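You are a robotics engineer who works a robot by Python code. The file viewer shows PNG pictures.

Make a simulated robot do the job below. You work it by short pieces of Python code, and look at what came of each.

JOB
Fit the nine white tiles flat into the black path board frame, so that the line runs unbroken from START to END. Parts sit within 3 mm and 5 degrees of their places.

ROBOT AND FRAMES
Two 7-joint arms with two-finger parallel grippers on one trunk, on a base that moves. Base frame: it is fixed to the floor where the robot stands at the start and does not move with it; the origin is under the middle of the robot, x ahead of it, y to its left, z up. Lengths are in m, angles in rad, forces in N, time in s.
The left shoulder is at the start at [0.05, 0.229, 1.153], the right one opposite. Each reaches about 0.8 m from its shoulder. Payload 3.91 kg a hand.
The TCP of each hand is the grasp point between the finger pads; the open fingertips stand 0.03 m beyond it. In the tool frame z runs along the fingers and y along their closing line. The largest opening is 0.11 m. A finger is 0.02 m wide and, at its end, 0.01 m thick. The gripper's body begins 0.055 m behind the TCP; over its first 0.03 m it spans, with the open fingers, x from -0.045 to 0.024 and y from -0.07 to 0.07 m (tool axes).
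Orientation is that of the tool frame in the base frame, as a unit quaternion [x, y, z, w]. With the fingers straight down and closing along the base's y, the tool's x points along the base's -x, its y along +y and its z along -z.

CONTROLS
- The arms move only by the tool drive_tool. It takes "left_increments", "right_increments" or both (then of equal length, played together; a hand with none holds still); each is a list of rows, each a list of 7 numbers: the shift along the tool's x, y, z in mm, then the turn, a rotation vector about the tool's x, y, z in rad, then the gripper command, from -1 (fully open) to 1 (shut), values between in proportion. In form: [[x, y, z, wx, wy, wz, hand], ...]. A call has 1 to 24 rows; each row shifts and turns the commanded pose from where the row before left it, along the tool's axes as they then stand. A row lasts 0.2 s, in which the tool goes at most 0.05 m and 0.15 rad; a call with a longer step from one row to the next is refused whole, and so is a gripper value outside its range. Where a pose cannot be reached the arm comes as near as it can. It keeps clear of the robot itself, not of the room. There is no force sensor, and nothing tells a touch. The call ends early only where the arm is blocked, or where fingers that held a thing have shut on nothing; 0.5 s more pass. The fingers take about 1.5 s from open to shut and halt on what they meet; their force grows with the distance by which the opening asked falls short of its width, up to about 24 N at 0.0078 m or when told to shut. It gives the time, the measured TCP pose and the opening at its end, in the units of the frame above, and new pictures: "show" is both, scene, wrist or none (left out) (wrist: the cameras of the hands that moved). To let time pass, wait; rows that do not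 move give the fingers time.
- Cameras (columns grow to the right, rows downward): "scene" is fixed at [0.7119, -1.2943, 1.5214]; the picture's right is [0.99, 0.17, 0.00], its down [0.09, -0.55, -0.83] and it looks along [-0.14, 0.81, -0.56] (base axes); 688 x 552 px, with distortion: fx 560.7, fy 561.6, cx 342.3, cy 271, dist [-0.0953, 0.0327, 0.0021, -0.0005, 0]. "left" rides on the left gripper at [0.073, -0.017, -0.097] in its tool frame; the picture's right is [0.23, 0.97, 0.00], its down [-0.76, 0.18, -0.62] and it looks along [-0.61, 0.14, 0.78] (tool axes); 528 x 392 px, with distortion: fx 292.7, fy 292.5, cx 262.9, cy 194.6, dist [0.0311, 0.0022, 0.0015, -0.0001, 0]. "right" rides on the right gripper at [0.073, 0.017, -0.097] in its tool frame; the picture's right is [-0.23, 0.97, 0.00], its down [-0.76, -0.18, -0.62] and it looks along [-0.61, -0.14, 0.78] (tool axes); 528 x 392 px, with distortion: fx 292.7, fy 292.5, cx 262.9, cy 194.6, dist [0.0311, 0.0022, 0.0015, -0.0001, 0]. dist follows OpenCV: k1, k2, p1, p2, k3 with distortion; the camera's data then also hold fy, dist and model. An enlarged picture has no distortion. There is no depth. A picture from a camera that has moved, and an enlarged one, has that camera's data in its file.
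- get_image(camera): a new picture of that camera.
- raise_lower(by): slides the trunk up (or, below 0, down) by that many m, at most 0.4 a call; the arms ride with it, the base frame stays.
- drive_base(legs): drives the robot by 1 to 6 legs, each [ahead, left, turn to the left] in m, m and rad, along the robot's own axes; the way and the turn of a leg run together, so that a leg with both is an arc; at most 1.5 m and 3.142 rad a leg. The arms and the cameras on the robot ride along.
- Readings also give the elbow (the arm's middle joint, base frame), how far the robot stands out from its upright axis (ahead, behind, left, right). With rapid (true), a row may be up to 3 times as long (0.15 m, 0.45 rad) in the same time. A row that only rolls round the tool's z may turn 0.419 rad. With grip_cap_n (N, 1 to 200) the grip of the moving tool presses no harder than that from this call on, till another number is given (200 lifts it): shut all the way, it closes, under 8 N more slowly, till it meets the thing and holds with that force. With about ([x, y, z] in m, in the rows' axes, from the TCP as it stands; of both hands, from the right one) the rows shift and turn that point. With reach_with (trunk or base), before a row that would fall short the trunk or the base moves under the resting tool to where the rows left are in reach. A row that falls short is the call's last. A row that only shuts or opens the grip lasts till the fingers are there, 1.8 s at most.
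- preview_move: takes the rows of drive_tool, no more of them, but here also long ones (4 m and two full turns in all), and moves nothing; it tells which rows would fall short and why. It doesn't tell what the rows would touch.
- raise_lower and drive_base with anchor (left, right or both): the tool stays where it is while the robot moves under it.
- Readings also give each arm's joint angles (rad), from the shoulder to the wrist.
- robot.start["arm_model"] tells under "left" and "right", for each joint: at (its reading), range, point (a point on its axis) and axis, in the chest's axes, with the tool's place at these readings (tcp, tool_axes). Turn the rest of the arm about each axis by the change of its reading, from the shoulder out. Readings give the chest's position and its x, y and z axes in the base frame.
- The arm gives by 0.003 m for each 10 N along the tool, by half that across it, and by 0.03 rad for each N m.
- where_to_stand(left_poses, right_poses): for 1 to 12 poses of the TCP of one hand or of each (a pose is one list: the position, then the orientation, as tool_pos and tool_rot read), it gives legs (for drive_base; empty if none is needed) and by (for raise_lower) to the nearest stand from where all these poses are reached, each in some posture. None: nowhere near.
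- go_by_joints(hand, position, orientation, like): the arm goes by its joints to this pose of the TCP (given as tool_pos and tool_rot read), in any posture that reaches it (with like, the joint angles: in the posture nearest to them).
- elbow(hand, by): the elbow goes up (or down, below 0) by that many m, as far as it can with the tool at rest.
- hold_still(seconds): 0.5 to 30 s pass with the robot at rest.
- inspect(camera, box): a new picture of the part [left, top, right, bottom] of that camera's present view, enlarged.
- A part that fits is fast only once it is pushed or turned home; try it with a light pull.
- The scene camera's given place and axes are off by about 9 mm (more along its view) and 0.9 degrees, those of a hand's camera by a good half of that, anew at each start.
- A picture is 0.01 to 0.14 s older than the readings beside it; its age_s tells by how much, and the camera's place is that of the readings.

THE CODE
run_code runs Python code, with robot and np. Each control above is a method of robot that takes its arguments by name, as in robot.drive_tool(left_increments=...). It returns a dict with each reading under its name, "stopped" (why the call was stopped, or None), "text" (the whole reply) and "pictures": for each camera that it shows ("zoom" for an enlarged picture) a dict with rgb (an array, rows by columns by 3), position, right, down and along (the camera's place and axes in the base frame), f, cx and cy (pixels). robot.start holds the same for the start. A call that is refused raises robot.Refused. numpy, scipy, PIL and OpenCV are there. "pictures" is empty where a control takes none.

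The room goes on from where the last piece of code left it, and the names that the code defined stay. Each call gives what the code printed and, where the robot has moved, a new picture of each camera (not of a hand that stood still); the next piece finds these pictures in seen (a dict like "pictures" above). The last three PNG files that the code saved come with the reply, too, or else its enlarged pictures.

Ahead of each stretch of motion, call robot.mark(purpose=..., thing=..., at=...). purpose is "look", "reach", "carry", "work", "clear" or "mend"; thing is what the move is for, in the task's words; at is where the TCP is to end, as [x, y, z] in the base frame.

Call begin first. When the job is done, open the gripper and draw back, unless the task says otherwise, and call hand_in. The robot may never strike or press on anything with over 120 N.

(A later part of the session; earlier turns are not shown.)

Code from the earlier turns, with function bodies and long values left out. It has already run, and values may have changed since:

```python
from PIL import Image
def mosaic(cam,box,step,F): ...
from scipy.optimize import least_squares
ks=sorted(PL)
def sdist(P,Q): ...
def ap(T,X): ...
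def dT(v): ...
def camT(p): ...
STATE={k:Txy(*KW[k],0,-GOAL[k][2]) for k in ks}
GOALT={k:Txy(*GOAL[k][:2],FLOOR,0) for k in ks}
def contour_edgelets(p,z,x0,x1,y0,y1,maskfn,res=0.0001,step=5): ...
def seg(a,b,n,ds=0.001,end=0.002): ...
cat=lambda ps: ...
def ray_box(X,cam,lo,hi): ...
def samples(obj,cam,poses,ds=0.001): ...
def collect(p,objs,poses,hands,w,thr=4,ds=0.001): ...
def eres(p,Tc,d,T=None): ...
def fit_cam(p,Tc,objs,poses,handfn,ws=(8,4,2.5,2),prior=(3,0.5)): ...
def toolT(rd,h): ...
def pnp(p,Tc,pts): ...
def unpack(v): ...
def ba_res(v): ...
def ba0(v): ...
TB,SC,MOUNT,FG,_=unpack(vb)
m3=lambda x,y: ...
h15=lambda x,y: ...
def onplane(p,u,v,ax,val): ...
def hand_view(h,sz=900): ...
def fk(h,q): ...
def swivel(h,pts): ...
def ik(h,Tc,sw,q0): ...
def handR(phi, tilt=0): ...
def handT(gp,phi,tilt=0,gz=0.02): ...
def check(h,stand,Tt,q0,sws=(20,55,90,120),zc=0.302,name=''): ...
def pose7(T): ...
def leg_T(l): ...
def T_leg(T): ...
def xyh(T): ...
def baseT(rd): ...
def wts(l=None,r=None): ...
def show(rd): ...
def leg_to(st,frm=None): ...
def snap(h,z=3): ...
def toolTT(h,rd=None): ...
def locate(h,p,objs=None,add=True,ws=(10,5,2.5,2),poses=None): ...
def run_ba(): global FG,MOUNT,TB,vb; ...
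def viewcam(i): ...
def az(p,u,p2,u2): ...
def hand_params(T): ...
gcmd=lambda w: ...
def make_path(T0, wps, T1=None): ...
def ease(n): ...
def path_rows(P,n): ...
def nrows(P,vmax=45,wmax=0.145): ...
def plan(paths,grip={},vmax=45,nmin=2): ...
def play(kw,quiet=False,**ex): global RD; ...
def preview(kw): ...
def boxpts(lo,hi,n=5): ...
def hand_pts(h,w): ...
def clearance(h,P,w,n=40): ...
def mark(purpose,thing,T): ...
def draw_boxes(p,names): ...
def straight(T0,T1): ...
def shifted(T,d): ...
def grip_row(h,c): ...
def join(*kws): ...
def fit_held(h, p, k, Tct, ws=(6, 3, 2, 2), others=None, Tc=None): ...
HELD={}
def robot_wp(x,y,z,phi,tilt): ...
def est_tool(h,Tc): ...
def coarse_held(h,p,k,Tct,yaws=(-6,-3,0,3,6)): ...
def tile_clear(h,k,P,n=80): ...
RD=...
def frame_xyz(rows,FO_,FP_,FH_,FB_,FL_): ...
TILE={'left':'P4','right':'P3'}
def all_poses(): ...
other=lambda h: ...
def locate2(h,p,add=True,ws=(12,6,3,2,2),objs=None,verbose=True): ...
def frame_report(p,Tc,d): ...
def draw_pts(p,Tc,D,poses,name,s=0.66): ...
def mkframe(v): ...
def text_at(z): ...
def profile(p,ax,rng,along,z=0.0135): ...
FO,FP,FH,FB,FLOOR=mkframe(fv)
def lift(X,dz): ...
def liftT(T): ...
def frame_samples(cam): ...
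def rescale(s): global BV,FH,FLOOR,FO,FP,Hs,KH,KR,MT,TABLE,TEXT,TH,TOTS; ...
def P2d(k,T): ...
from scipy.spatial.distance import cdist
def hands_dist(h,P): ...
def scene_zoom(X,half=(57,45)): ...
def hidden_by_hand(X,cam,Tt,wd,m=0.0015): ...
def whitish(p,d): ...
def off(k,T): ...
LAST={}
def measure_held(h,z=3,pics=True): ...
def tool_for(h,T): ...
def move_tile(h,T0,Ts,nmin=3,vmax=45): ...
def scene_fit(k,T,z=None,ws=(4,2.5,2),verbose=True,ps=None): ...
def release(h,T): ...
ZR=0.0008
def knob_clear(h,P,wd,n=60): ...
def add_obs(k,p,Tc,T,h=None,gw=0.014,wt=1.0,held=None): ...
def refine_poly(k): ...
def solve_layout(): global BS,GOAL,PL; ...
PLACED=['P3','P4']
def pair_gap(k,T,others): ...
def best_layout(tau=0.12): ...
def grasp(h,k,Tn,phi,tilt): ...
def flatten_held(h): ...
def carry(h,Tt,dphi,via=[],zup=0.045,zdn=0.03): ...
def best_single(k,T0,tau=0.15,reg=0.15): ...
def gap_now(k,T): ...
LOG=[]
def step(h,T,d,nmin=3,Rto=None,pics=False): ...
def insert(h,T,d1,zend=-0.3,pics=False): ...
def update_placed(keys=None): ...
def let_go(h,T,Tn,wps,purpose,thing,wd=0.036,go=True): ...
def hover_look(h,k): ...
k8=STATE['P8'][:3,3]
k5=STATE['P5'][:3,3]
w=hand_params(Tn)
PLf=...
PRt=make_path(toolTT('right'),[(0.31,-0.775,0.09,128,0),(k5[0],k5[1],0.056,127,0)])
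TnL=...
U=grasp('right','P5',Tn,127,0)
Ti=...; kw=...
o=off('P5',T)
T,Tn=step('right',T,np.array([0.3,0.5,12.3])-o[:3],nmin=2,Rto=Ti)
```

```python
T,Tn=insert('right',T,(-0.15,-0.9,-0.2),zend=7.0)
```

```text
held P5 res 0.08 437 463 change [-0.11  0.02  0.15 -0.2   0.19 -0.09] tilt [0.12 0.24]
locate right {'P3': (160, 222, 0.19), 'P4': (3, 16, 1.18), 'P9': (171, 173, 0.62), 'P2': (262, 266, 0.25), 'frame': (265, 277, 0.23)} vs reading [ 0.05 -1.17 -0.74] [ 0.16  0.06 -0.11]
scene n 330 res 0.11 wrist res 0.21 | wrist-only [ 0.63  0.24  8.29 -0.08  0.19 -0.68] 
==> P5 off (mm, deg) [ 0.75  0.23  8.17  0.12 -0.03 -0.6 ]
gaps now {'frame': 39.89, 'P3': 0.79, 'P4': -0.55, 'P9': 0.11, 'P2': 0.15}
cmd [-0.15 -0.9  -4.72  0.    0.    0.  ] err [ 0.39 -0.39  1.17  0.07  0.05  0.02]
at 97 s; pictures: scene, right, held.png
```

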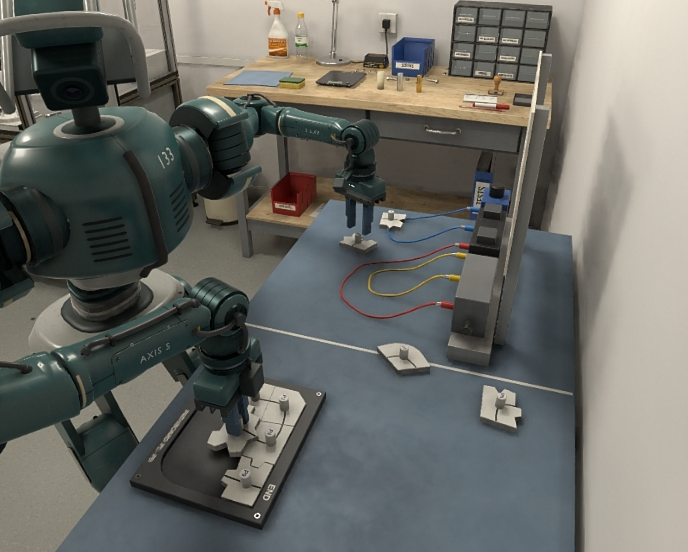

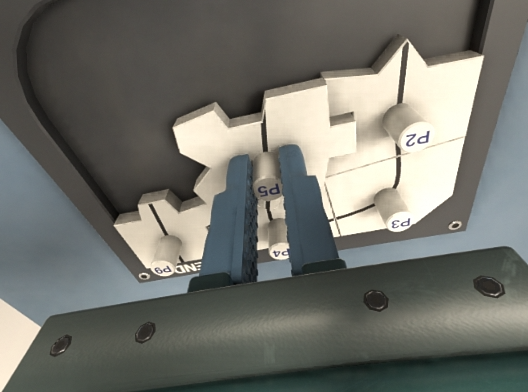

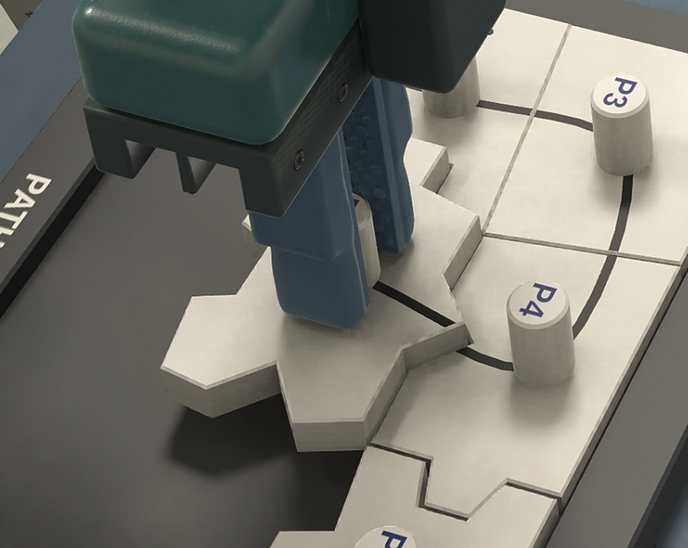

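```python
T,Tn=step('right',T,(-0.2,0.1,-8.7),nmin=4,Rto=GOALT['P5']@dT([0,0,0,0,0,-0.2]))
```

```text
held P5 res 0.07 442 463 change [-0.13 -0.    0.09 -0.16  0.31 -0.04] tilt [0.11 0.07]
locate right {'P3': (143, 204, 0.16), 'P4': (13, 38, 1.13), 'P9': (165, 165, 0.53), 'P2': (322, 325, 0.27), 'frame': (218, 231, 0.27)} vs reading [ 0.49 -0.31 -0.66] [ 0.02  0.16 -0.04]
scene n 276 res 0.20 wrist res 0.10 | wrist-only [ 0.89  0.48  0.17 -0.06  0.26 -0.12] 
==> P5 off (mm, deg) [ 0.94  0.51  0.2   0.06  0.07 -0.06]
gaps now {'frame': 39.66, 'P3': 0.33, 'P4': -0.32, 'P9': 0.39, 'P2': 0.28}
cmd [-0.2   0.11 -8.7  -0.12  0.03  0.4 ] err [0.39 0.18 0.72 0.06 0.07 0.14]
at 98 s; pictures: scene, right, held.png
```

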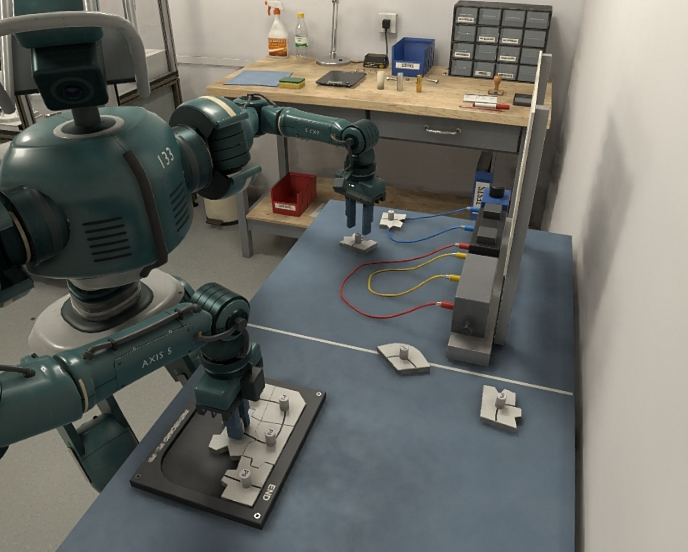

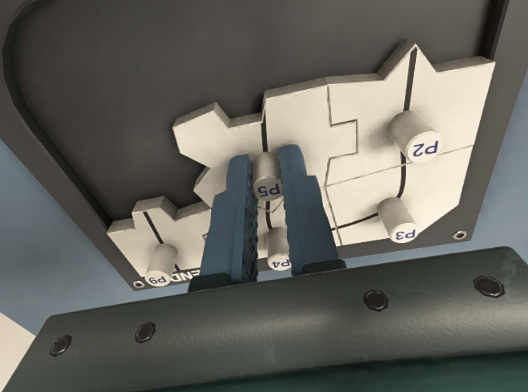

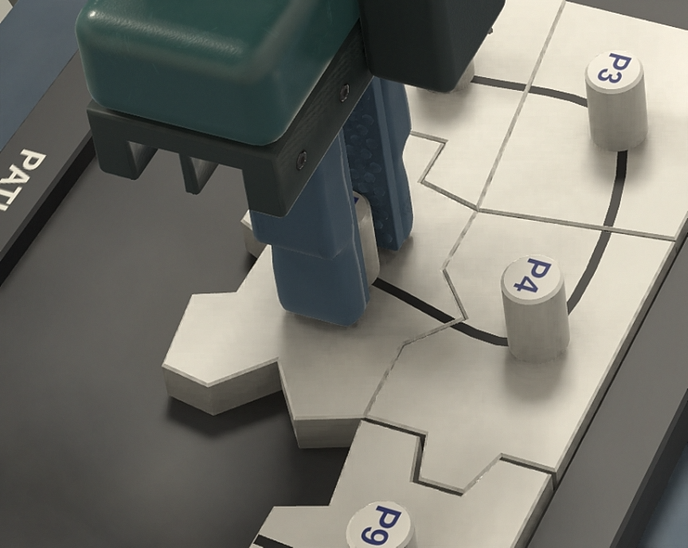

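```python
if let_go('right',T,Tn,[(0.05,-1.08,0.13,180,0)],'clear','white tile P5'):
    update_placed()
    U=grasp('left','P8',TnL,245,0)
    if U is not None:
        BL=best_layout()
        for k in ks: print(k,off(k,BL[k]).round(2)[[0,1,5]],pair_gap(k,BL[k],BL))
        Ti=best_single('P8',BL['P8'],reg=0.4);flatten_held('left')
        P=carry('left',shifted(Ti,(0,0,0.016)),-65,via=[(0.235,-0.46,0.10,0.4),(0.19,-0.75,0.095,0.85)],zup=0.04,zdn=0.033);kw=plan({'left':P});preview(kw)
```

```text
{'table': (20, 0.0)} {'P3': (35.8, 11.6), 'P4': (32.4, 11.5), 'P9': (49.3, 15.6), 'P2': (26.5, 2.8), 'P5': (0.0, 1.8)} hands 0.427
15 rows: every row is in reach
t 102.7 stopped None base [ -0.175  -0.628 -19.49 ] chest [-0.174 -0.624  0.305] out [0.413, 0.295, 0.546, 0.593]
  left gp [ 0.1454 -0.2086  0.0537] z [-0.007 -0.    -1.   ] w 0.0358 q [1.796, 2.295, -1.817, 2.258, -1.731, 1.614, -1.689] elbow [-0.145 -0.133  0.258] sw 84
  right gp [ 0.0503 -1.081   0.1315] z [ 0.    -0.002 -1.   ] w 0.0361 q [1.674, 1.395, -1.553, 2.089, 1.642, -1.667, 0.353] elbow [-0.235 -1.166  0.312] sw 87
scene P3 390 395 res 0.14 [ 0.28  0.45 -0.    0.    0.    0.12]
scene P4 272 403 res 0.10 [0.36 0.88 0.   0.   0.   0.34]
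scene P9 408 408 res 0.18 [ 0.16 -0.3   0.    0.    0.    0.35]
scene P2 384 422 res 0.10 [ 0.41  0.41  0.    0.    0.   -0.1 ]
scene P5 219 453 res 0.34 [ 0.35  0.14 -0.    0.    0.    0.6 ]
5 rows: every row is in reach
t 104.8 stopped None base [ -0.175  -0.628 -19.49 ] chest [-0.174 -0.624  0.305] out [0.413, 0.295, 0.545, 0.593]
  left gp [ 0.1443 -0.2113  0.0246] z [-0.005  0.004 -1.   ] w 0.0139 q [1.799, 2.297, -1.929, 2.255, -1.806, 1.527, -1.672] elbow [-0.144 -0.134  0.257] sw 87
  right gp [ 0.0505 -1.0808  0.1315] z [ 0.    -0.004 -1.   ] w 0.0361 q [1.674, 1.395, -1.553, 2.089, 1.642, -1.667, 0.354] elbow [-0.235 -1.166  0.312] sw 87
held P8 res 0.07 344 348 change [-0.13  0.03  0.06  0.36  0.48  0.15] tilt [0.53 0.29]
tile vs start [ 0.15 -0.8   0.06  0.36  0.48  0.23]
scene: moved [ 0.1  -0.76  0.    0.    0.    0.12] res 0.08
P1 [-0.03  0.03  0.04] {'frame': 0.29, 'P2': 0.39, 'P5': 0.98, 'P6': 0.48}
P2 [ 0.41  0.41 -0.1 ] {'frame': -0.03, 'P3': 0.27, 'P4': 0.3, 'P5': -0.08, 'P1': 0.39, 'P6': 1.37}
P3 [0.28 0.45 0.12] {'frame': 0.0, 'P4': 0.05, 'P2': 0.27, 'P5': 0.99}
P4 [0.36 0.88 0.34] {'frame': -0.08, 'P3': 0.05, 'P9': 0.26, 'P2': 0.3, 'P5': 0.21, 'P8': 1.96}
P5 [0.35 0.14 0.6 ] {'frame': 40.2, 'P3': 0.99, 'P4': 0.21, 'P9': 0.99, 'P2': -0.08, 'P1': 0.98, 'P6': 0.3, 'P7': 1.34, 'P8': 0.09}
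P6 [ 0.09 -0.12  0.18] {'frame': 0.41, 'P2': 1.37, 'P5': 0.3, 'P1': 0.48, 'P7': 0.34, 'P8': 0.85}
P7 [0.04 0.02 0.15] {'frame': 0.38, 'P5': 1.34, 'P6': 0.34, 'P8': 0.37}
P8 [ 0.12 -0.36  0.08] {'frame': 0.13, 'P4': 1.96, 'P9': 0.21, 'P5': 0.09, 'P6': 0.85, 'P7': 0.37}
P9 [ 0.16 -0.3   0.35] {'frame': 0.1, 'P4': 0.26, 'P5': 0.99, 'P8': 0.21}
insert pose [ 0.06 -0.37  0.02] {'frame': 0.11, 'P4': 2.01, 'P9': 0.24, 'P5': 0.07}
[  0.1443  -0.2113   0.0246 245.1951  -0.0593] [  0.1378  -0.8709   0.0465 179.4195  -0.0593] {'table': (14, 0.0)} {'table': (1, 0.0)} {'P4': (27.2, 5.5), 'P9': (18.6, 5.1), 'P5': (23.0, 5.1)} hands 0.111
25 rows: every row is in reach
at 105 s; pictures: scene, right, left, held.png
```

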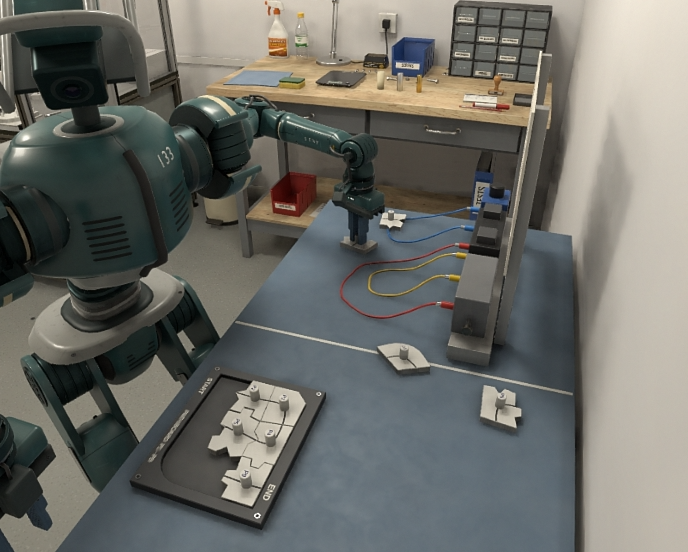

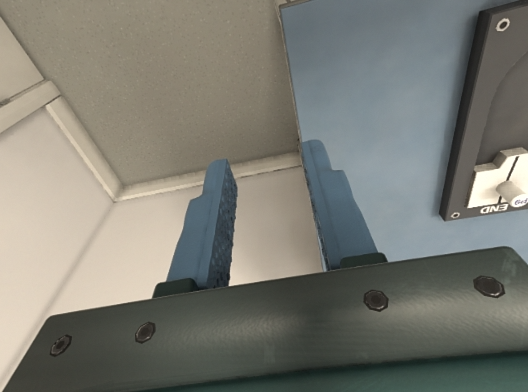

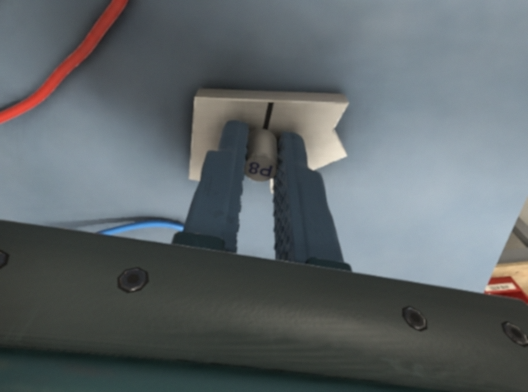

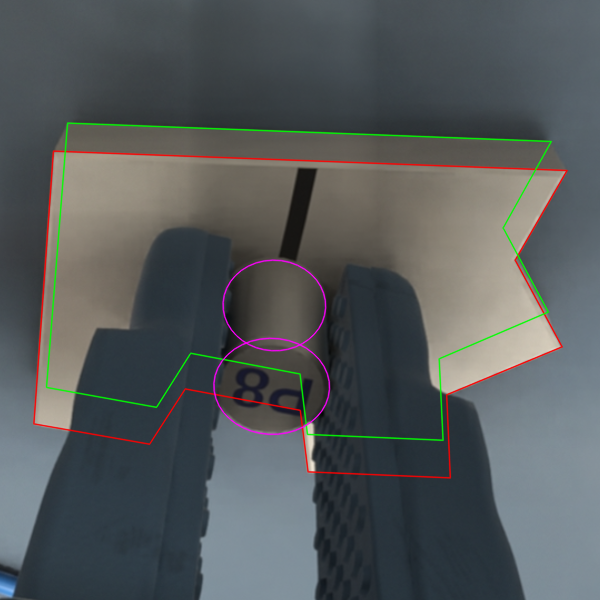

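```python
def update_placed(keys=None):
    for k in (PLACED if keys is None else keys):
        ps=scene_zoom(ap(STATE[k],np.array([0,0,.01])));best=None
        for d in [(0,0),(0.8,0),(-0.8,0),(0,0.8),(0,-0.8),(-0.8,-0.8)]:
            T=scene_fit(k,shifted(STATE[k],np.r_[d,0]/1000),FLOOR+ZR,ws=(4,2.5,1.5),verbose=False,ps=ps)
            if T is None: continue
            sc=(abs(eres(ps,camT(ps),LAST['sd'],T))<0.4).sum()
            if best is None or sc>best[0]: best=(sc,T,LAST['sd']['tot'],LAST['sres'])
            if sc>0.8*LAST['sd']['tot']: break
        if best and best[0]>80: STATE[k]=best[1]
        if best: print('scene',k,best[0],best[2],'res %.2f'%best[3],off(k,best[1]).round(2)[[0,1,5]])
update_placed()
BL=best_layout()
for k in ks: print(k,off(k,BL[k]).round(2)[[0,1,5]],pair_gap(k,BL[k],BL))
Ti=best_single('P8',BL['P8'],reg=0.4)
def board_pic():
    m=mosaic('scene',[120,355,335,535],(114,91),3360.);Image.fromarray(m['rgb']).save('c1.png');return m
m=board_pic()
```

```text
scene P3 353 395 res 0.14 [0.28 0.45 0.11]
scene P4 332 403 res 0.16 [ 0.37 -0.08  0.35]
scene P9 331 408 res 0.18 [ 0.16 -0.3   0.35]
scene P2 298 422 res 0.10 [ 0.41  0.41 -0.1 ]
scene P5 369 453 res 0.12 [ 0.44 -1.06  0.84]
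P1 [-0.1  -0.   -0.05] {'frame': 0.38, 'P2': 0.38, 'P5': 2.2, 'P6': 0.65}
P2 [ 0.41  0.41 -0.1 ] {'frame': -0.03, 'P3': 0.27, 'P4': 1.11, 'P5': -0.17, 'P1': 0.38, 'P6': 2.06}
P3 [0.28 0.45 0.11] {'frame': 0.0, 'P4': 0.99, 'P2': 0.27, 'P5': 1.81}
P4 [ 0.37 -0.08  0.35] {'frame': -0.09, 'P3': 0.99, 'P9': -0.06, 'P2': 1.11, 'P5': 0.07, 'P8': 1.25}
P5 [ 0.44 -1.06  0.84] {'frame': 40.09, 'P3': 1.81, 'P4': 0.07, 'P9': -0.13, 'P2': -0.17, 'P1': 2.2, 'P6': -0.1, 'P7': 1.26, 'P8': -0.35}
P6 [-0.33 -0.73  0.01] {'frame': 0.11, 'P2': 2.06, 'P5': -0.1, 'P1': 0.65, 'P7': -0.09, 'P8': 1.4}
P7 [ 0.2  -0.37  0.14] {'frame': 0.02, 'P5': 1.26, 'P6': -0.09, 'P8': 0.71}
P8 [ 0.62 -0.77  0.09] {'frame': -0.29, 'P4': 1.25, 'P9': -0.2, 'P5': -0.35, 'P6': 1.4, 'P7': 0.71}
P9 [ 0.16 -0.3   0.35] {'frame': 0.1, 'P4': -0.06, 'P5': -0.13, 'P8': -0.2}
insert pose [ 0.59 -0.78  0.08] {'frame': -0.3, 'P4': 1.27, 'P9': -0.17, 'P5': -0.36}
at 105 s; pictures: c1.png
```

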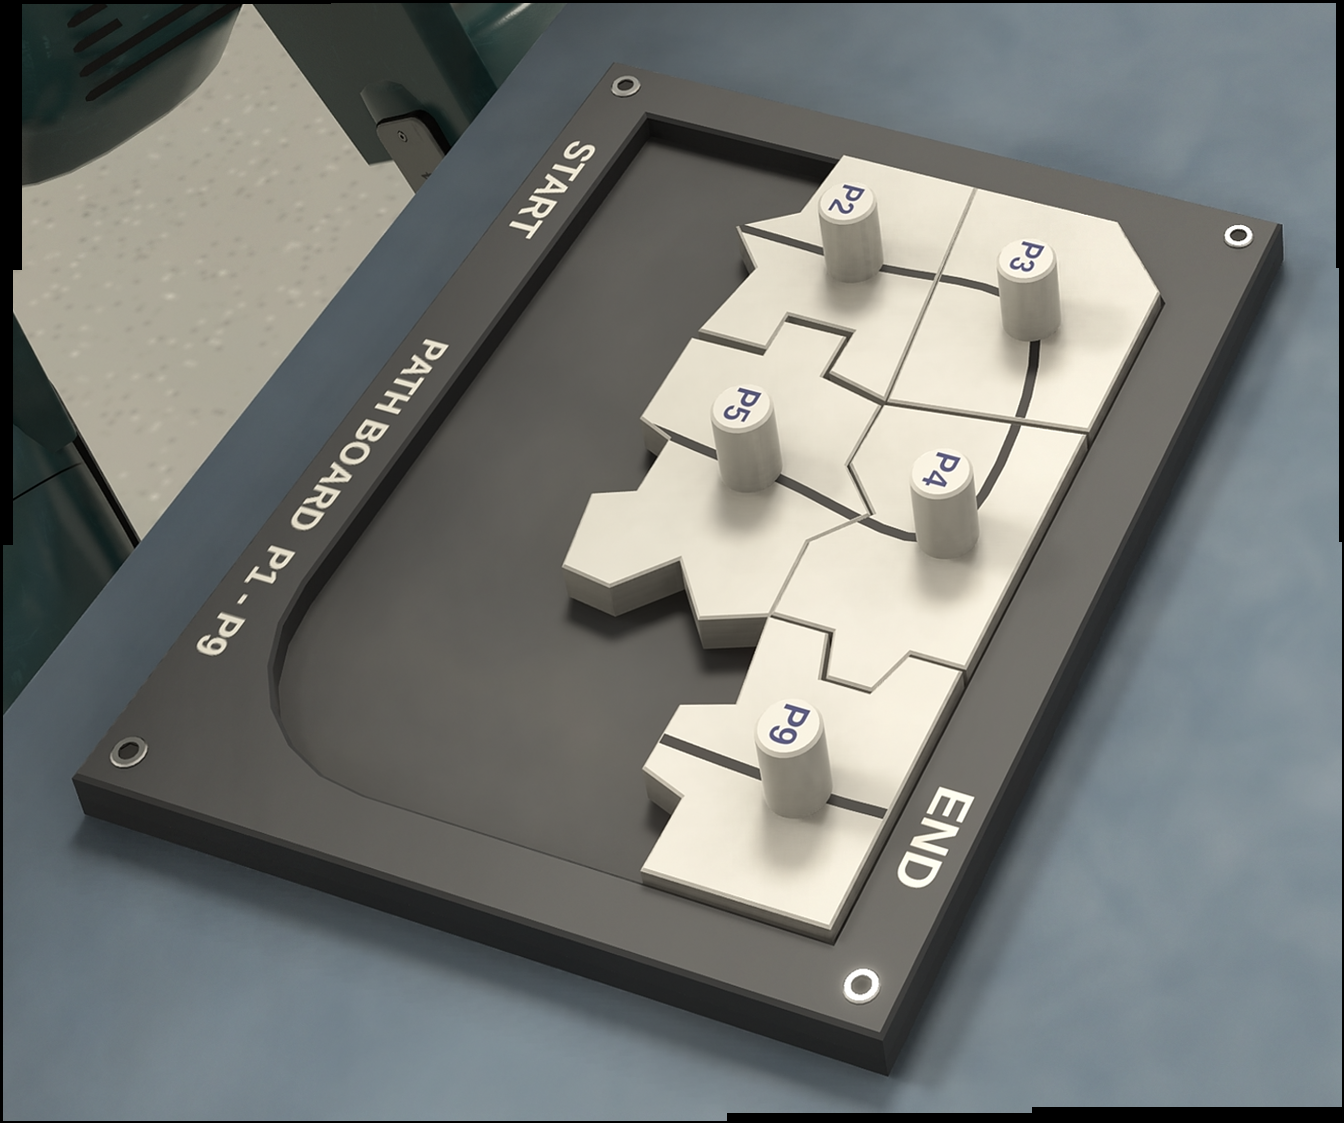

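```python
def best_single(k,T0,tau=0.15,reg=0.15,frame_extra=0.0):
    nb=[P2d(j,STATE[j]) for j in PLACED]
    def f(v):
        A=P2d(k,T0@dT([v[0],v[1],0,0,0,v[2]]));gp=np.concatenate([sdist(B,A) for B in nb]+[sdist(A,B) for B in nb]+[frame_extra/1000-sdist(FP,A)])*1000
        return np.r_[np.exp(-(gp-0.3)/tau/2),reg*v*[1,1,3]]
    v=least_squares(f,np.zeros(3)).x;T=T0@dT([v[0],v[1],0,0,0,v[2]]);print('insert pose',off(k,T).round(2)[[0,1,5]],pair_gap(k,T,{j:STATE[j] for j in PLACED}));return T
Ti=best_single('P8',GOALT['P8'],reg=0.5,frame_extra=2)
P=carry('left',shifted(Ti,(0,0,0.017)),-65,via=[(0.235,-0.46,0.10,0.4),(0.19,-0.75,0.10,0.85)],zup=0.04,zdn=0.04);kw=plan({'left':P},vmax=48)
if preview(kw):
    mark('carry','white tile P8',tool_for('left',GOALT['P8']));play(kw);T,Tn=measure_held('left');gap_now('P8',T)
```

```text
insert pose [ 0.45 -1.18  0.28] {'frame': -0.74, 'P4': 1.66, 'P9': -0.17, 'P5': -0.23}
[  0.1443  -0.2113   0.0246 245.1951  -0.0593] [  0.1382  -0.8718   0.0475 179.6863  -0.0593] {'table': (14, 0.0)} {'table': (1, 0.0)} {'P4': (33.7, 6.3), 'P9': (18.5, 6.1), 'P5': (22.8, 6.1)} hands 0.110
24 rows: every row is in reach
t 110.0 stopped None base [ -0.175  -0.628 -19.49 ] chest [-0.174 -0.624  0.305] out [0.424, 0.295, 0.295, 0.593]
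  left gp [ 0.1359 -0.8712  0.0517] z [ 0.004  0.004 -1.   ] w 0.0142 q [1.625, -0.143, -1.763, 1.436, -1.492, 1.386, -1.237] elbow [ 0.213 -0.586  0.312] sw 101
  right gp [ 0.0505 -1.0808  0.1315] z [ 0.    -0.004 -1.   ] w 0.0361 q [1.674, 1.395, -1.553, 2.089, 1.641, -1.667, 0.354] elbow [-0.235 -1.166  0.312] sw 87
held P8 res 0.07 338 347 change [-0.1   0.09 -0.02  0.29  0.61 -0.05] tilt [ 0.46 -0.17]
locate left {'P3': (197, 221, 0.19), 'P4': (148, 154, 0.16), 'P9': (13, 13, 0.15), 'P2': (207, 218, 0.24), 'P5': (269, 288, 0.17), 'frame': (95, 95, 0.06)} vs reading [ 0.55  0.17 -0.13] [ 0.04 -0.06 -0.01]
scene n 356 res 0.16 wrist res 0.21 | wrist-only [-1.29 -0.42 21.01  0.21  0.4   0.39] 
==> P8 off (mm, deg) [-1.26 -0.41 21.09  0.16 -0.01  0.38]
gaps now {'frame': -0.01, 'P4': 2.67, 'P9': 0.7, 'P5': -2.01}
at 110 s; pictures: scene, left, held.png
```

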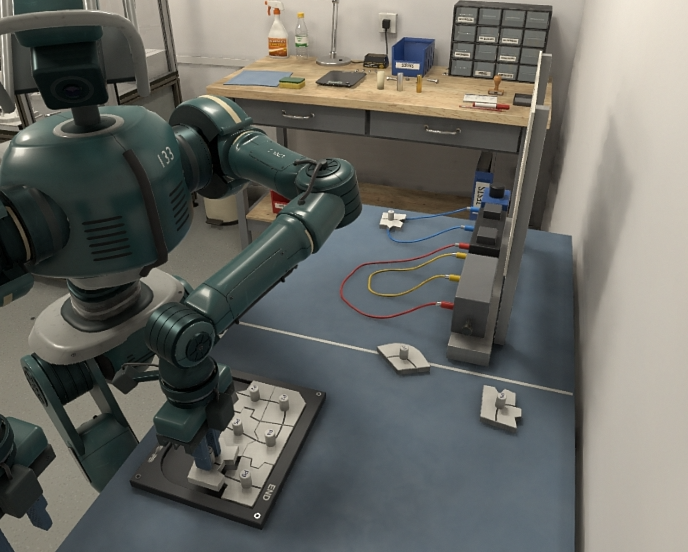

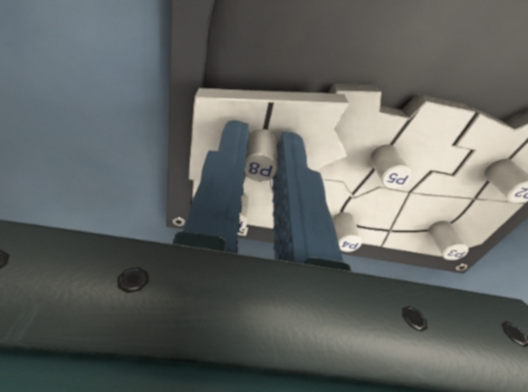

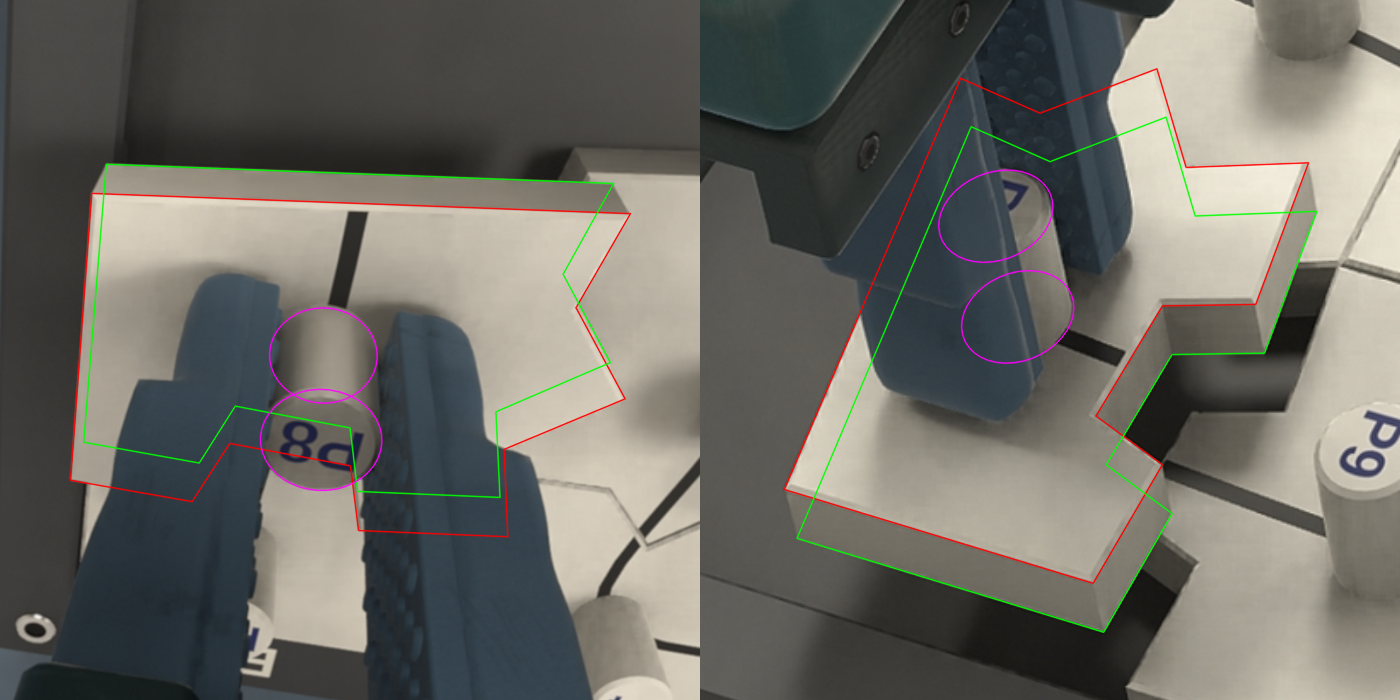

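```python
o=off('P8',T);T,Tn=step('left',T,np.array([0.45,-0.95,12.6])-o[:3],nmin=3,Rto=Ti)
```

```text
held P8 res 0.06 342 347 change [-0.06 -0.02 -0.1   0.02  0.38 -0.  ] tilt [ 0.35 -0.15]
locate left {'P3': (152, 179, 0.2), 'P4': (144, 150, 0.16), 'P9': (11, 13, 0.2), 'P2': (145, 158, 0.29), 'P5': (273, 297, 0.18), 'frame': (76, 76, 0.04)} vs reading [-0.27 -0.55  0.36] [-0.02 -0.05 -0.04]
scene n 376 res 0.14 wrist res 0.14 | wrist-only [ 1.46 -1.49 11.79  0.14  0.3  -0.09] 
==> P8 off (mm, deg) [ 1.46 -1.48 11.88  0.14  0.05 -0.08]
gaps now {'frame': -1.06, 'P4': 1.92, 'P9': -1.2, 'P5': 0.34}
cmd [ 1.72 -0.53 -8.49 -0.16  0.01 -0.1 ] err [ 1.01 -0.54 -0.72  0.14  0.05 -0.36]
at 111 s; pictures: scene, left, held.png
```

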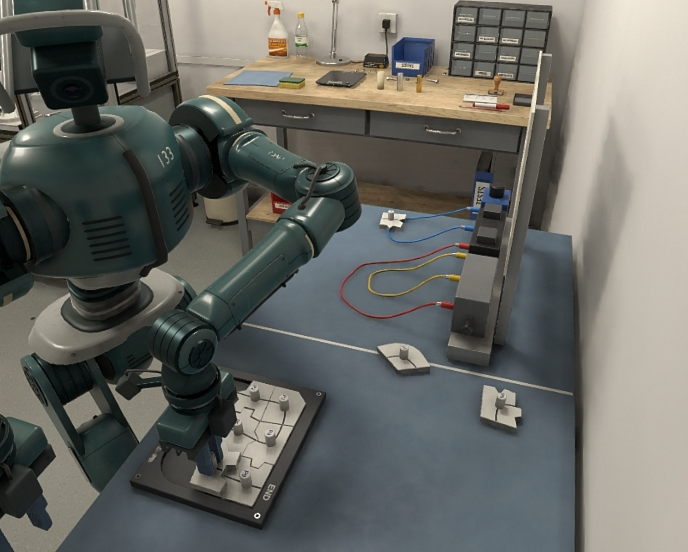

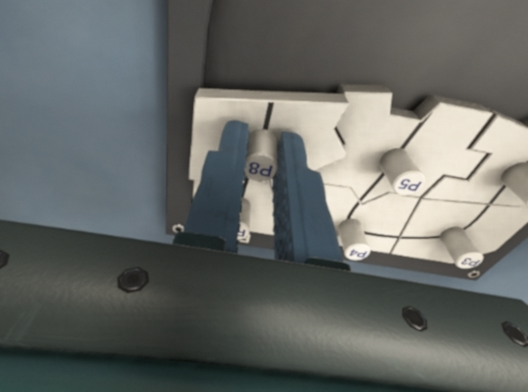

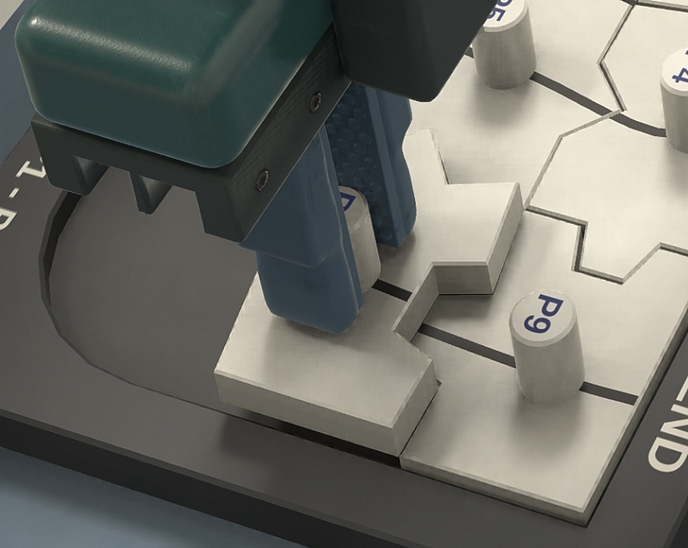

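```python
def multi(h,T,ds,ns,pics=False):
    k=TILE[h];q=RD[h+'_joint angles'];kws=[];Ta=T
    for d,n in zip(ds,ns):
        Tb=shifted(Ta,np.array(d[:3])/1000)
        if len(d)>3: Tb=Tb@dT([0,0,0,0,0,d[3]])
        kws.append(move_tile(h,Ta,[Tb],nmin=n));Ta=Tb
    A_,B_=tool_for(h,T),tool_for(h,Tb);play(join(*kws),quiet=True);T2,Tn=measure_held(h,pics=pics);gap_now(k,T2)
    print('cmd',(off(k,Tb)-off(k,T)).round(2),'err',(off(k,T2)-off(k,Tb)).round(2));LOG.append((h,q,A_,B_,Tn,T,Tb,T2))
    if not pics: Image.fromarray(LAST['ps']['rgb']).save('held.png')
    return T2,Tn
T,Tn=multi('left',T,[(-1.0,0.5,-0.2),(-0.1,0.6,-3.7)],[2,4])
```

```text
held P8 res 0.06 340 347 change [-0.01 -0.01 -0.09 -0.01  0.21 -0.  ] tilt [ 0.33 -0.16]
locate left {'P3': (114, 138, 0.24), 'P4': (103, 103, 0.25), 'P2': (186, 191, 0.24), 'P5': (249, 281, 0.77), 'frame': (73, 73, 0.11)} vs reading [ 0.26 -0.35  0.94] [0.01 0.02 0.01]
scene n 298 res 0.16 wrist res 0.11 | wrist-only [-0.19 -1.14  8.07  0.16  0.36 -0.04] 
==> P8 off (mm, deg) [-0.09 -1.18  7.91  0.13 -0.02 -0.06]
gaps now {'frame': -0.74, 'P4': 1.98, 'P9': -0.14, 'P5': -0.53}
cmd [-1.1  1.1 -3.9  0.   0.   0. ] err [-0.46 -0.8  -0.07 -0.01 -0.08  0.02]
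at 112 s; pictures: scene, left, held.png
```

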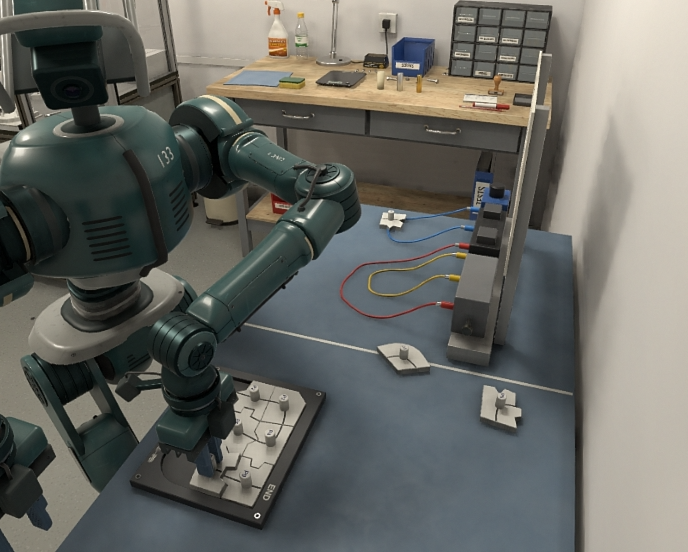

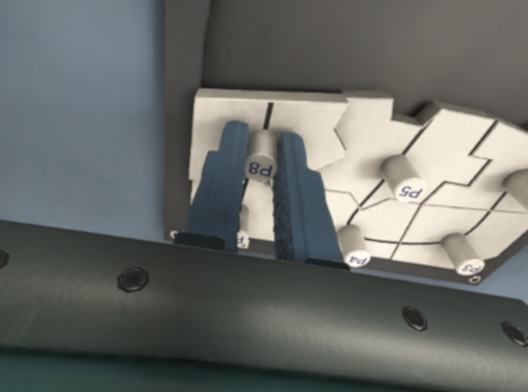

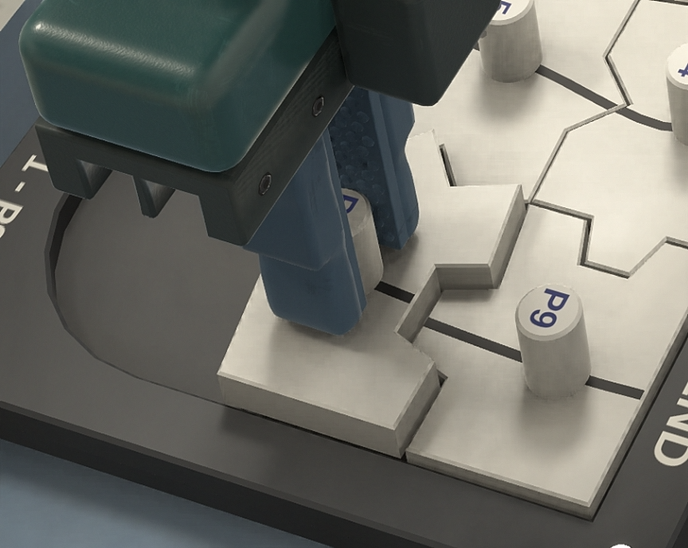

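```python
T,Tn=multi('left',T,[(0.3,1.1,-0.2),(0.2,0.5,-8.2)],[2,5])
```

```text
held P8 res 0.06 343 347 change [ 0.03 -0.01 -0.02  0.01 -0.02  0.01] tilt [0.12 0.02]
locate left {'P3': (92, 113, 0.81), 'P4': (45, 90, 1.19), 'P2': (134, 171, 0.55), 'P5': (217, 305, 0.56), 'frame': (69, 69, 0.05)} vs reading [-0.08 -1.11 -3.39] [ 1.38 -1.46  0.39]
scene n 24 res 1.51 wrist res 0.07 | wrist-only [ 1.48 -0.03 -2.76  1.37 -1.34  0.31] 
==> P8 off (mm, deg) [ 1.44 -0.01 -2.66  1.25 -1.34  0.28]
gaps now {'frame': 0.43, 'P4': 0.3, 'P9': -1.02, 'P5': -0.74}
cmd [ 0.5  1.6 -8.4  0.   0.   0. ] err [ 1.03 -0.43 -2.17  1.12 -1.32  0.33]
at 114 s; pictures: scene, left, held.png
```

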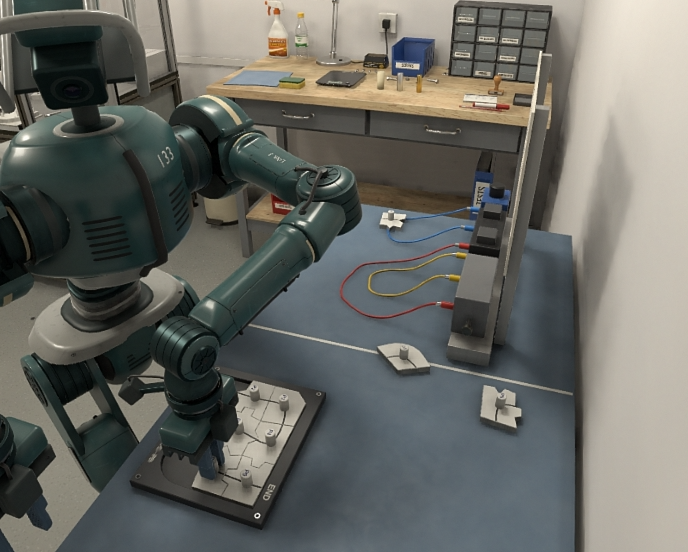

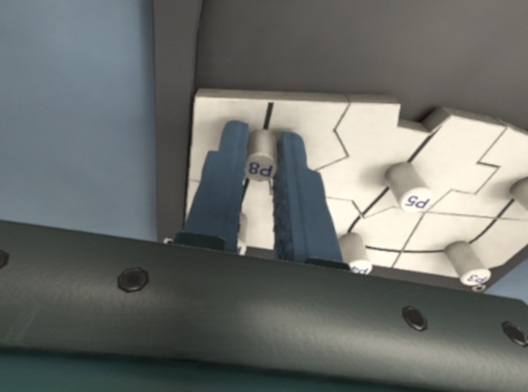

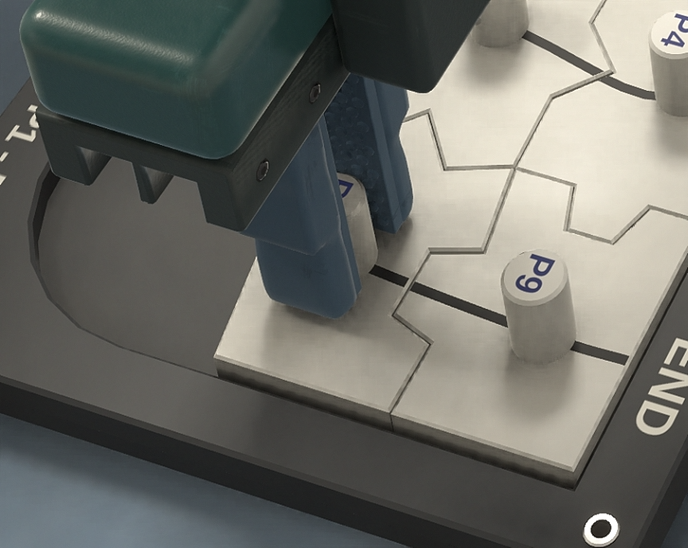

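```python
Tn=toolTT('left');print('by reading',off('P8',Tn@MOUNT['left']@HELD['left']).round(2))
T=scene_fit('P8',GOALT['P8'],FLOOR+ZR,ws=(6,4,2,1.5));k1=STATE['P1'][:3,3]
def let_go(h,T,Tn,wps,purpose,thing,wd=0.036,go=True,up=0.06):
    k=TILE[h];w=hand_params(Tn);w[3]+=360*np.round((wps[0][3]-w[3])/360)
    T1=shifted(Tn,(0,0,0.024));pre=[list(np.r_[Tn[:3,:3].T@[0,0,dz_],0,0,0,gcmd(wd)]) for dz_ in(8,16)]
    P=make_path(T1,[w+[0,0,up-0.015,0,0]]+wps);kw=join({h+'_increments':pre},plan({h:P},{h:gcmd(wd)},vmax=48))
    TILE[h]=None;STATE[k]=T;print(clearance(h,P,wd),knob_clear(h,P,wd),'hands %.3f'%hands_dist(h,P));TILE[h]=k;STATE.pop(k)
    if not(preview(kw) and go): return False
    mark('clear','white tile '+k,shifted(Tn,(0,0,0.045)));play(grip_row(h,gcmd(wd)),quiet=True);release(h,T);PLACED.append(k)
    print('after opening:');update_placed([k])
    mark(purpose,thing,P(1.));return play(kw)
if let_go('left',T,Tn,[(0.2,-0.72,0.115,188,0),(0.245,-0.45,0.12,205,0),(0.195,-0.11,0.09,226,0),(k1[0],k1[1],0.06,228,0)],'reach','white tile P1'):
    update_placed();Tn=hover_look('left','P1')
```

```text
by reading [ 1.01  0.57  0.63 -0.09  0.1  -0.1 ]
scene P8 241 241 res 0.13 [ 0.47  1.21  0.    0.    0.   -0.08]
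{'table': (45, 0.0)} {'P1': (16.5, 38.4), 'P9': (36.8, 28.6), 'P5': (36.5, 27.7), 'P8': (5.7, 27.4)} hands 0.109
28 rows: every row is in reach
after opening:
scene P8 177 203 res 0.12 [ 0.5   1.09 -0.14]
t 120.9 stopped None base [ -0.175  -0.628 -19.49 ] chest [-0.175 -0.625  0.303] out [0.413, 0.295, 0.683, 0.593]
  left gp [ 0.1862 -0.0779  0.0551] z [ 0.    -0.004 -1.   ] w 0.0358 q [1.845, 2.19, -1.777, 1.747, -1.719, 1.618, -2.395] elbow [-0.11  -0.123  0.254] sw 82
  right gp [ 0.0505 -1.0808  0.1315] z [ 0.    -0.004 -1.   ] w 0.0361 q [1.676, 1.395, -1.553, 2.089, 1.642, -1.669, 0.354] elbow [-0.235 -1.166  0.312] sw 87
scene P3 328 395 res 0.19 [0.27 0.5  0.12]
scene P4 267 403 res 0.16 [0.46 0.41 0.  ]
scene P9 275 398 res 0.24 [ 0.42  0.9  -0.02]
scene P2 216 422 res 0.18 [ 0.39  0.49 -0.14]
scene P5 276 401 res 0.21 [ 0.64  0.94 -0.23]
scene P8 201 364 res 0.31 [0.66 1.05 0.01]
locate left {'P1': (320, 338, 0.11)} vs reading [-0.93 -0.54  0.19] [ 0.51  0.04 -0.24]
P1 max change 0.15 [(504, 0.07), (357, 0.06), (444, 0.05)]
at 121 s; pictures: scene, left, c1.png
```

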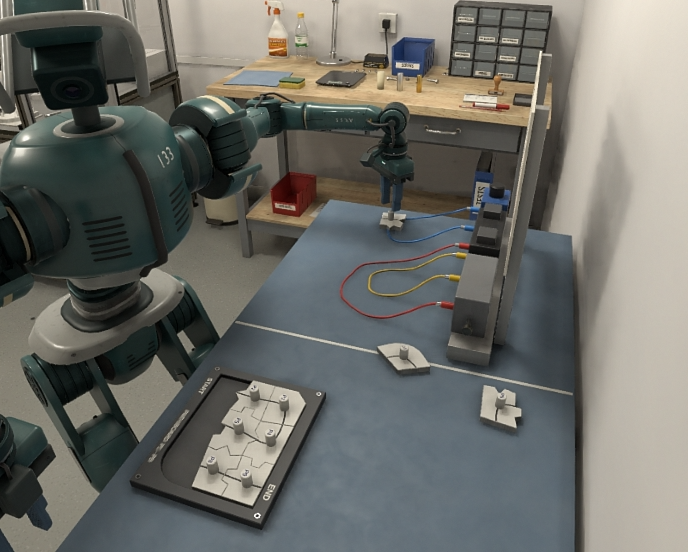

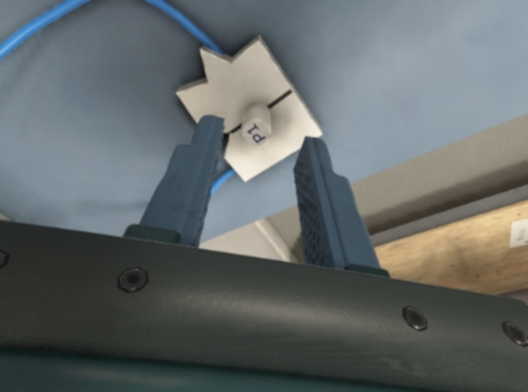

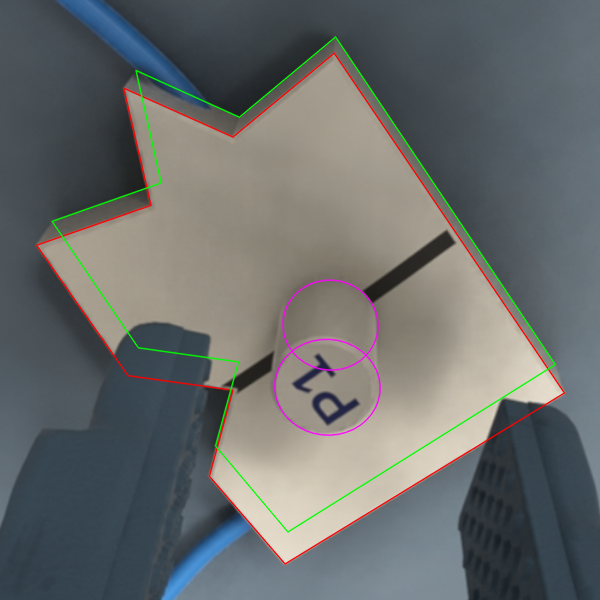

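```python
U=grasp('left','P1',Tn,228,0)
if U is not None:
    BL=best_layout()
    for k in('P1','P6','P7'): print(k,off(k,BL[k]).round(2)[[0,1,5]],pair_gap(k,BL[k],BL))
    Ti=best_single('P1',BL['P1'],reg=0.4);flatten_held('left')
    P=carry('left',shifted(Ti,(0,0,0.019)),-7,via=[(0.245,-0.44,0.10,0.5),(0.125,-0.68,0.10,0.9)],zup=0.04,zdn=0.04);kw=plan({'left':P},vmax=48)
    if preview(kw) and min(min(v) for v in knob_clear('left',P,0.015).values())>6:
        mark('carry','white tile P1',tool_for('left',Ti));play(kw);T,Tn=measure_held('left');gap_now('P1',T)
```

```text
5 rows: every row is in reach
t 123.6 stopped None base [ -0.175  -0.628 -19.49 ] chest [-0.175 -0.625  0.305] out [0.413, 0.295, 0.682, 0.593]
  left gp [ 0.1876 -0.0794  0.0238] z [-0.     0.004 -1.   ] w 0.0139 q [1.864, 2.185, -1.883, 1.731, -1.751, 1.531, -2.382] elbow [-0.109 -0.123  0.251] sw 85
  right gp [ 0.0505 -1.0808  0.1315] z [ 0.    -0.004 -1.   ] w 0.0361 q [1.676, 1.395, -1.553, 2.089, 1.642, -1.669, 0.354] elbow [-0.235 -1.166  0.312] sw 87
held P1 res 0.05 428 445 change [-0.08 -0.1   0.3  -0.13  0.13 -0.05] tilt [0.12 0.14]
tile vs start [-0.06  0.19  0.3  -0.13  0.13  0.01]
scene: moved [-0.59  0.47  0.    0.    0.    0.02] res 0.18
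P1 [-0.06  0.34 -0.03] {'frame': 0.17, 'P2': 0.49, 'P5': 1.29, 'P6': 0.27}
P6 [-0.09  0.51  0.19] {'frame': 0.23, 'P2': 1.31, 'P5': 0.17, 'P8': 1.01, 'P1': 0.27, 'P7': 0.66}
P7 [0.46 0.21 0.17] {'frame': 0.61, 'P5': 1.38, 'P8': 0.65, 'P6': 0.66}
insert pose [-0.08  0.14  0.01] {'frame': 0.35, 'P2': 0.35, 'P5': 1.26}
[  0.1876  -0.0794   0.0238 228.2931  -0.1842] [  0.0784  -0.7261   0.0485 221.0152  -0.1842] {'table': (14, 0.0)} {'table': (1, 0.0)} {'P2': (17.9, 8.1), 'P5': (40.8, 8.2)} hands 0.205
24 rows: every row is in reach
t 128.8 stopped None base [ -0.175  -0.628 -19.49 ] chest [-0.175 -0.625  0.305] out [0.417, 0.295, 0.33, 0.593]
  left gp [ 0.0759 -0.7272  0.0542] z [ 0.  0. -1.] w 0.0138 q [1.705, 0.178, -1.819, 2.135, -1.576, 1.312, -0.147] elbow [ 0.251 -0.495  0.342] sw 103
  right gp [ 0.0506 -1.0806  0.1317] z [ 0.    -0.004 -1.   ] w 0.0361 q [1.731, 1.393, -1.614, 2.089, 1.648, -1.658, 0.354] elbow [-0.237 -1.167  0.316] sw 88
held P1 res 0.07 405 445 change [-0.02 -0.    0.09 -0.15  0.21 -0.03] tilt [0.23 0.41]
locate left {'P3': (173, 175, 0.17), 'P4': (145, 152, 0.2), 'P2': (64, 113, 0.4), 'P5': (210, 240, 0.22), 'P8': (12, 12, 0.89), 'table': (4, 43, 0.15), 'text': (206, 206, 0.3), 'frame': (24, 24, 1.38)} vs reading [-0.8   0.37 -1.14] [ 0.19  0.02 -0.02]
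scene n 447 res 0.20 wrist res 0.12 | wrist-only [-3.36 -0.6  23.64 -0.22  0.26 -0.12] 
==> P1 off (mm, deg) [-3.28 -0.37 23.3  -0.04  0.33 -0.09]
gaps now {'frame': -2.78, 'P2': 1.77, 'P5': 4.38}
at 129 s; pictures: scene, left, held.png
```

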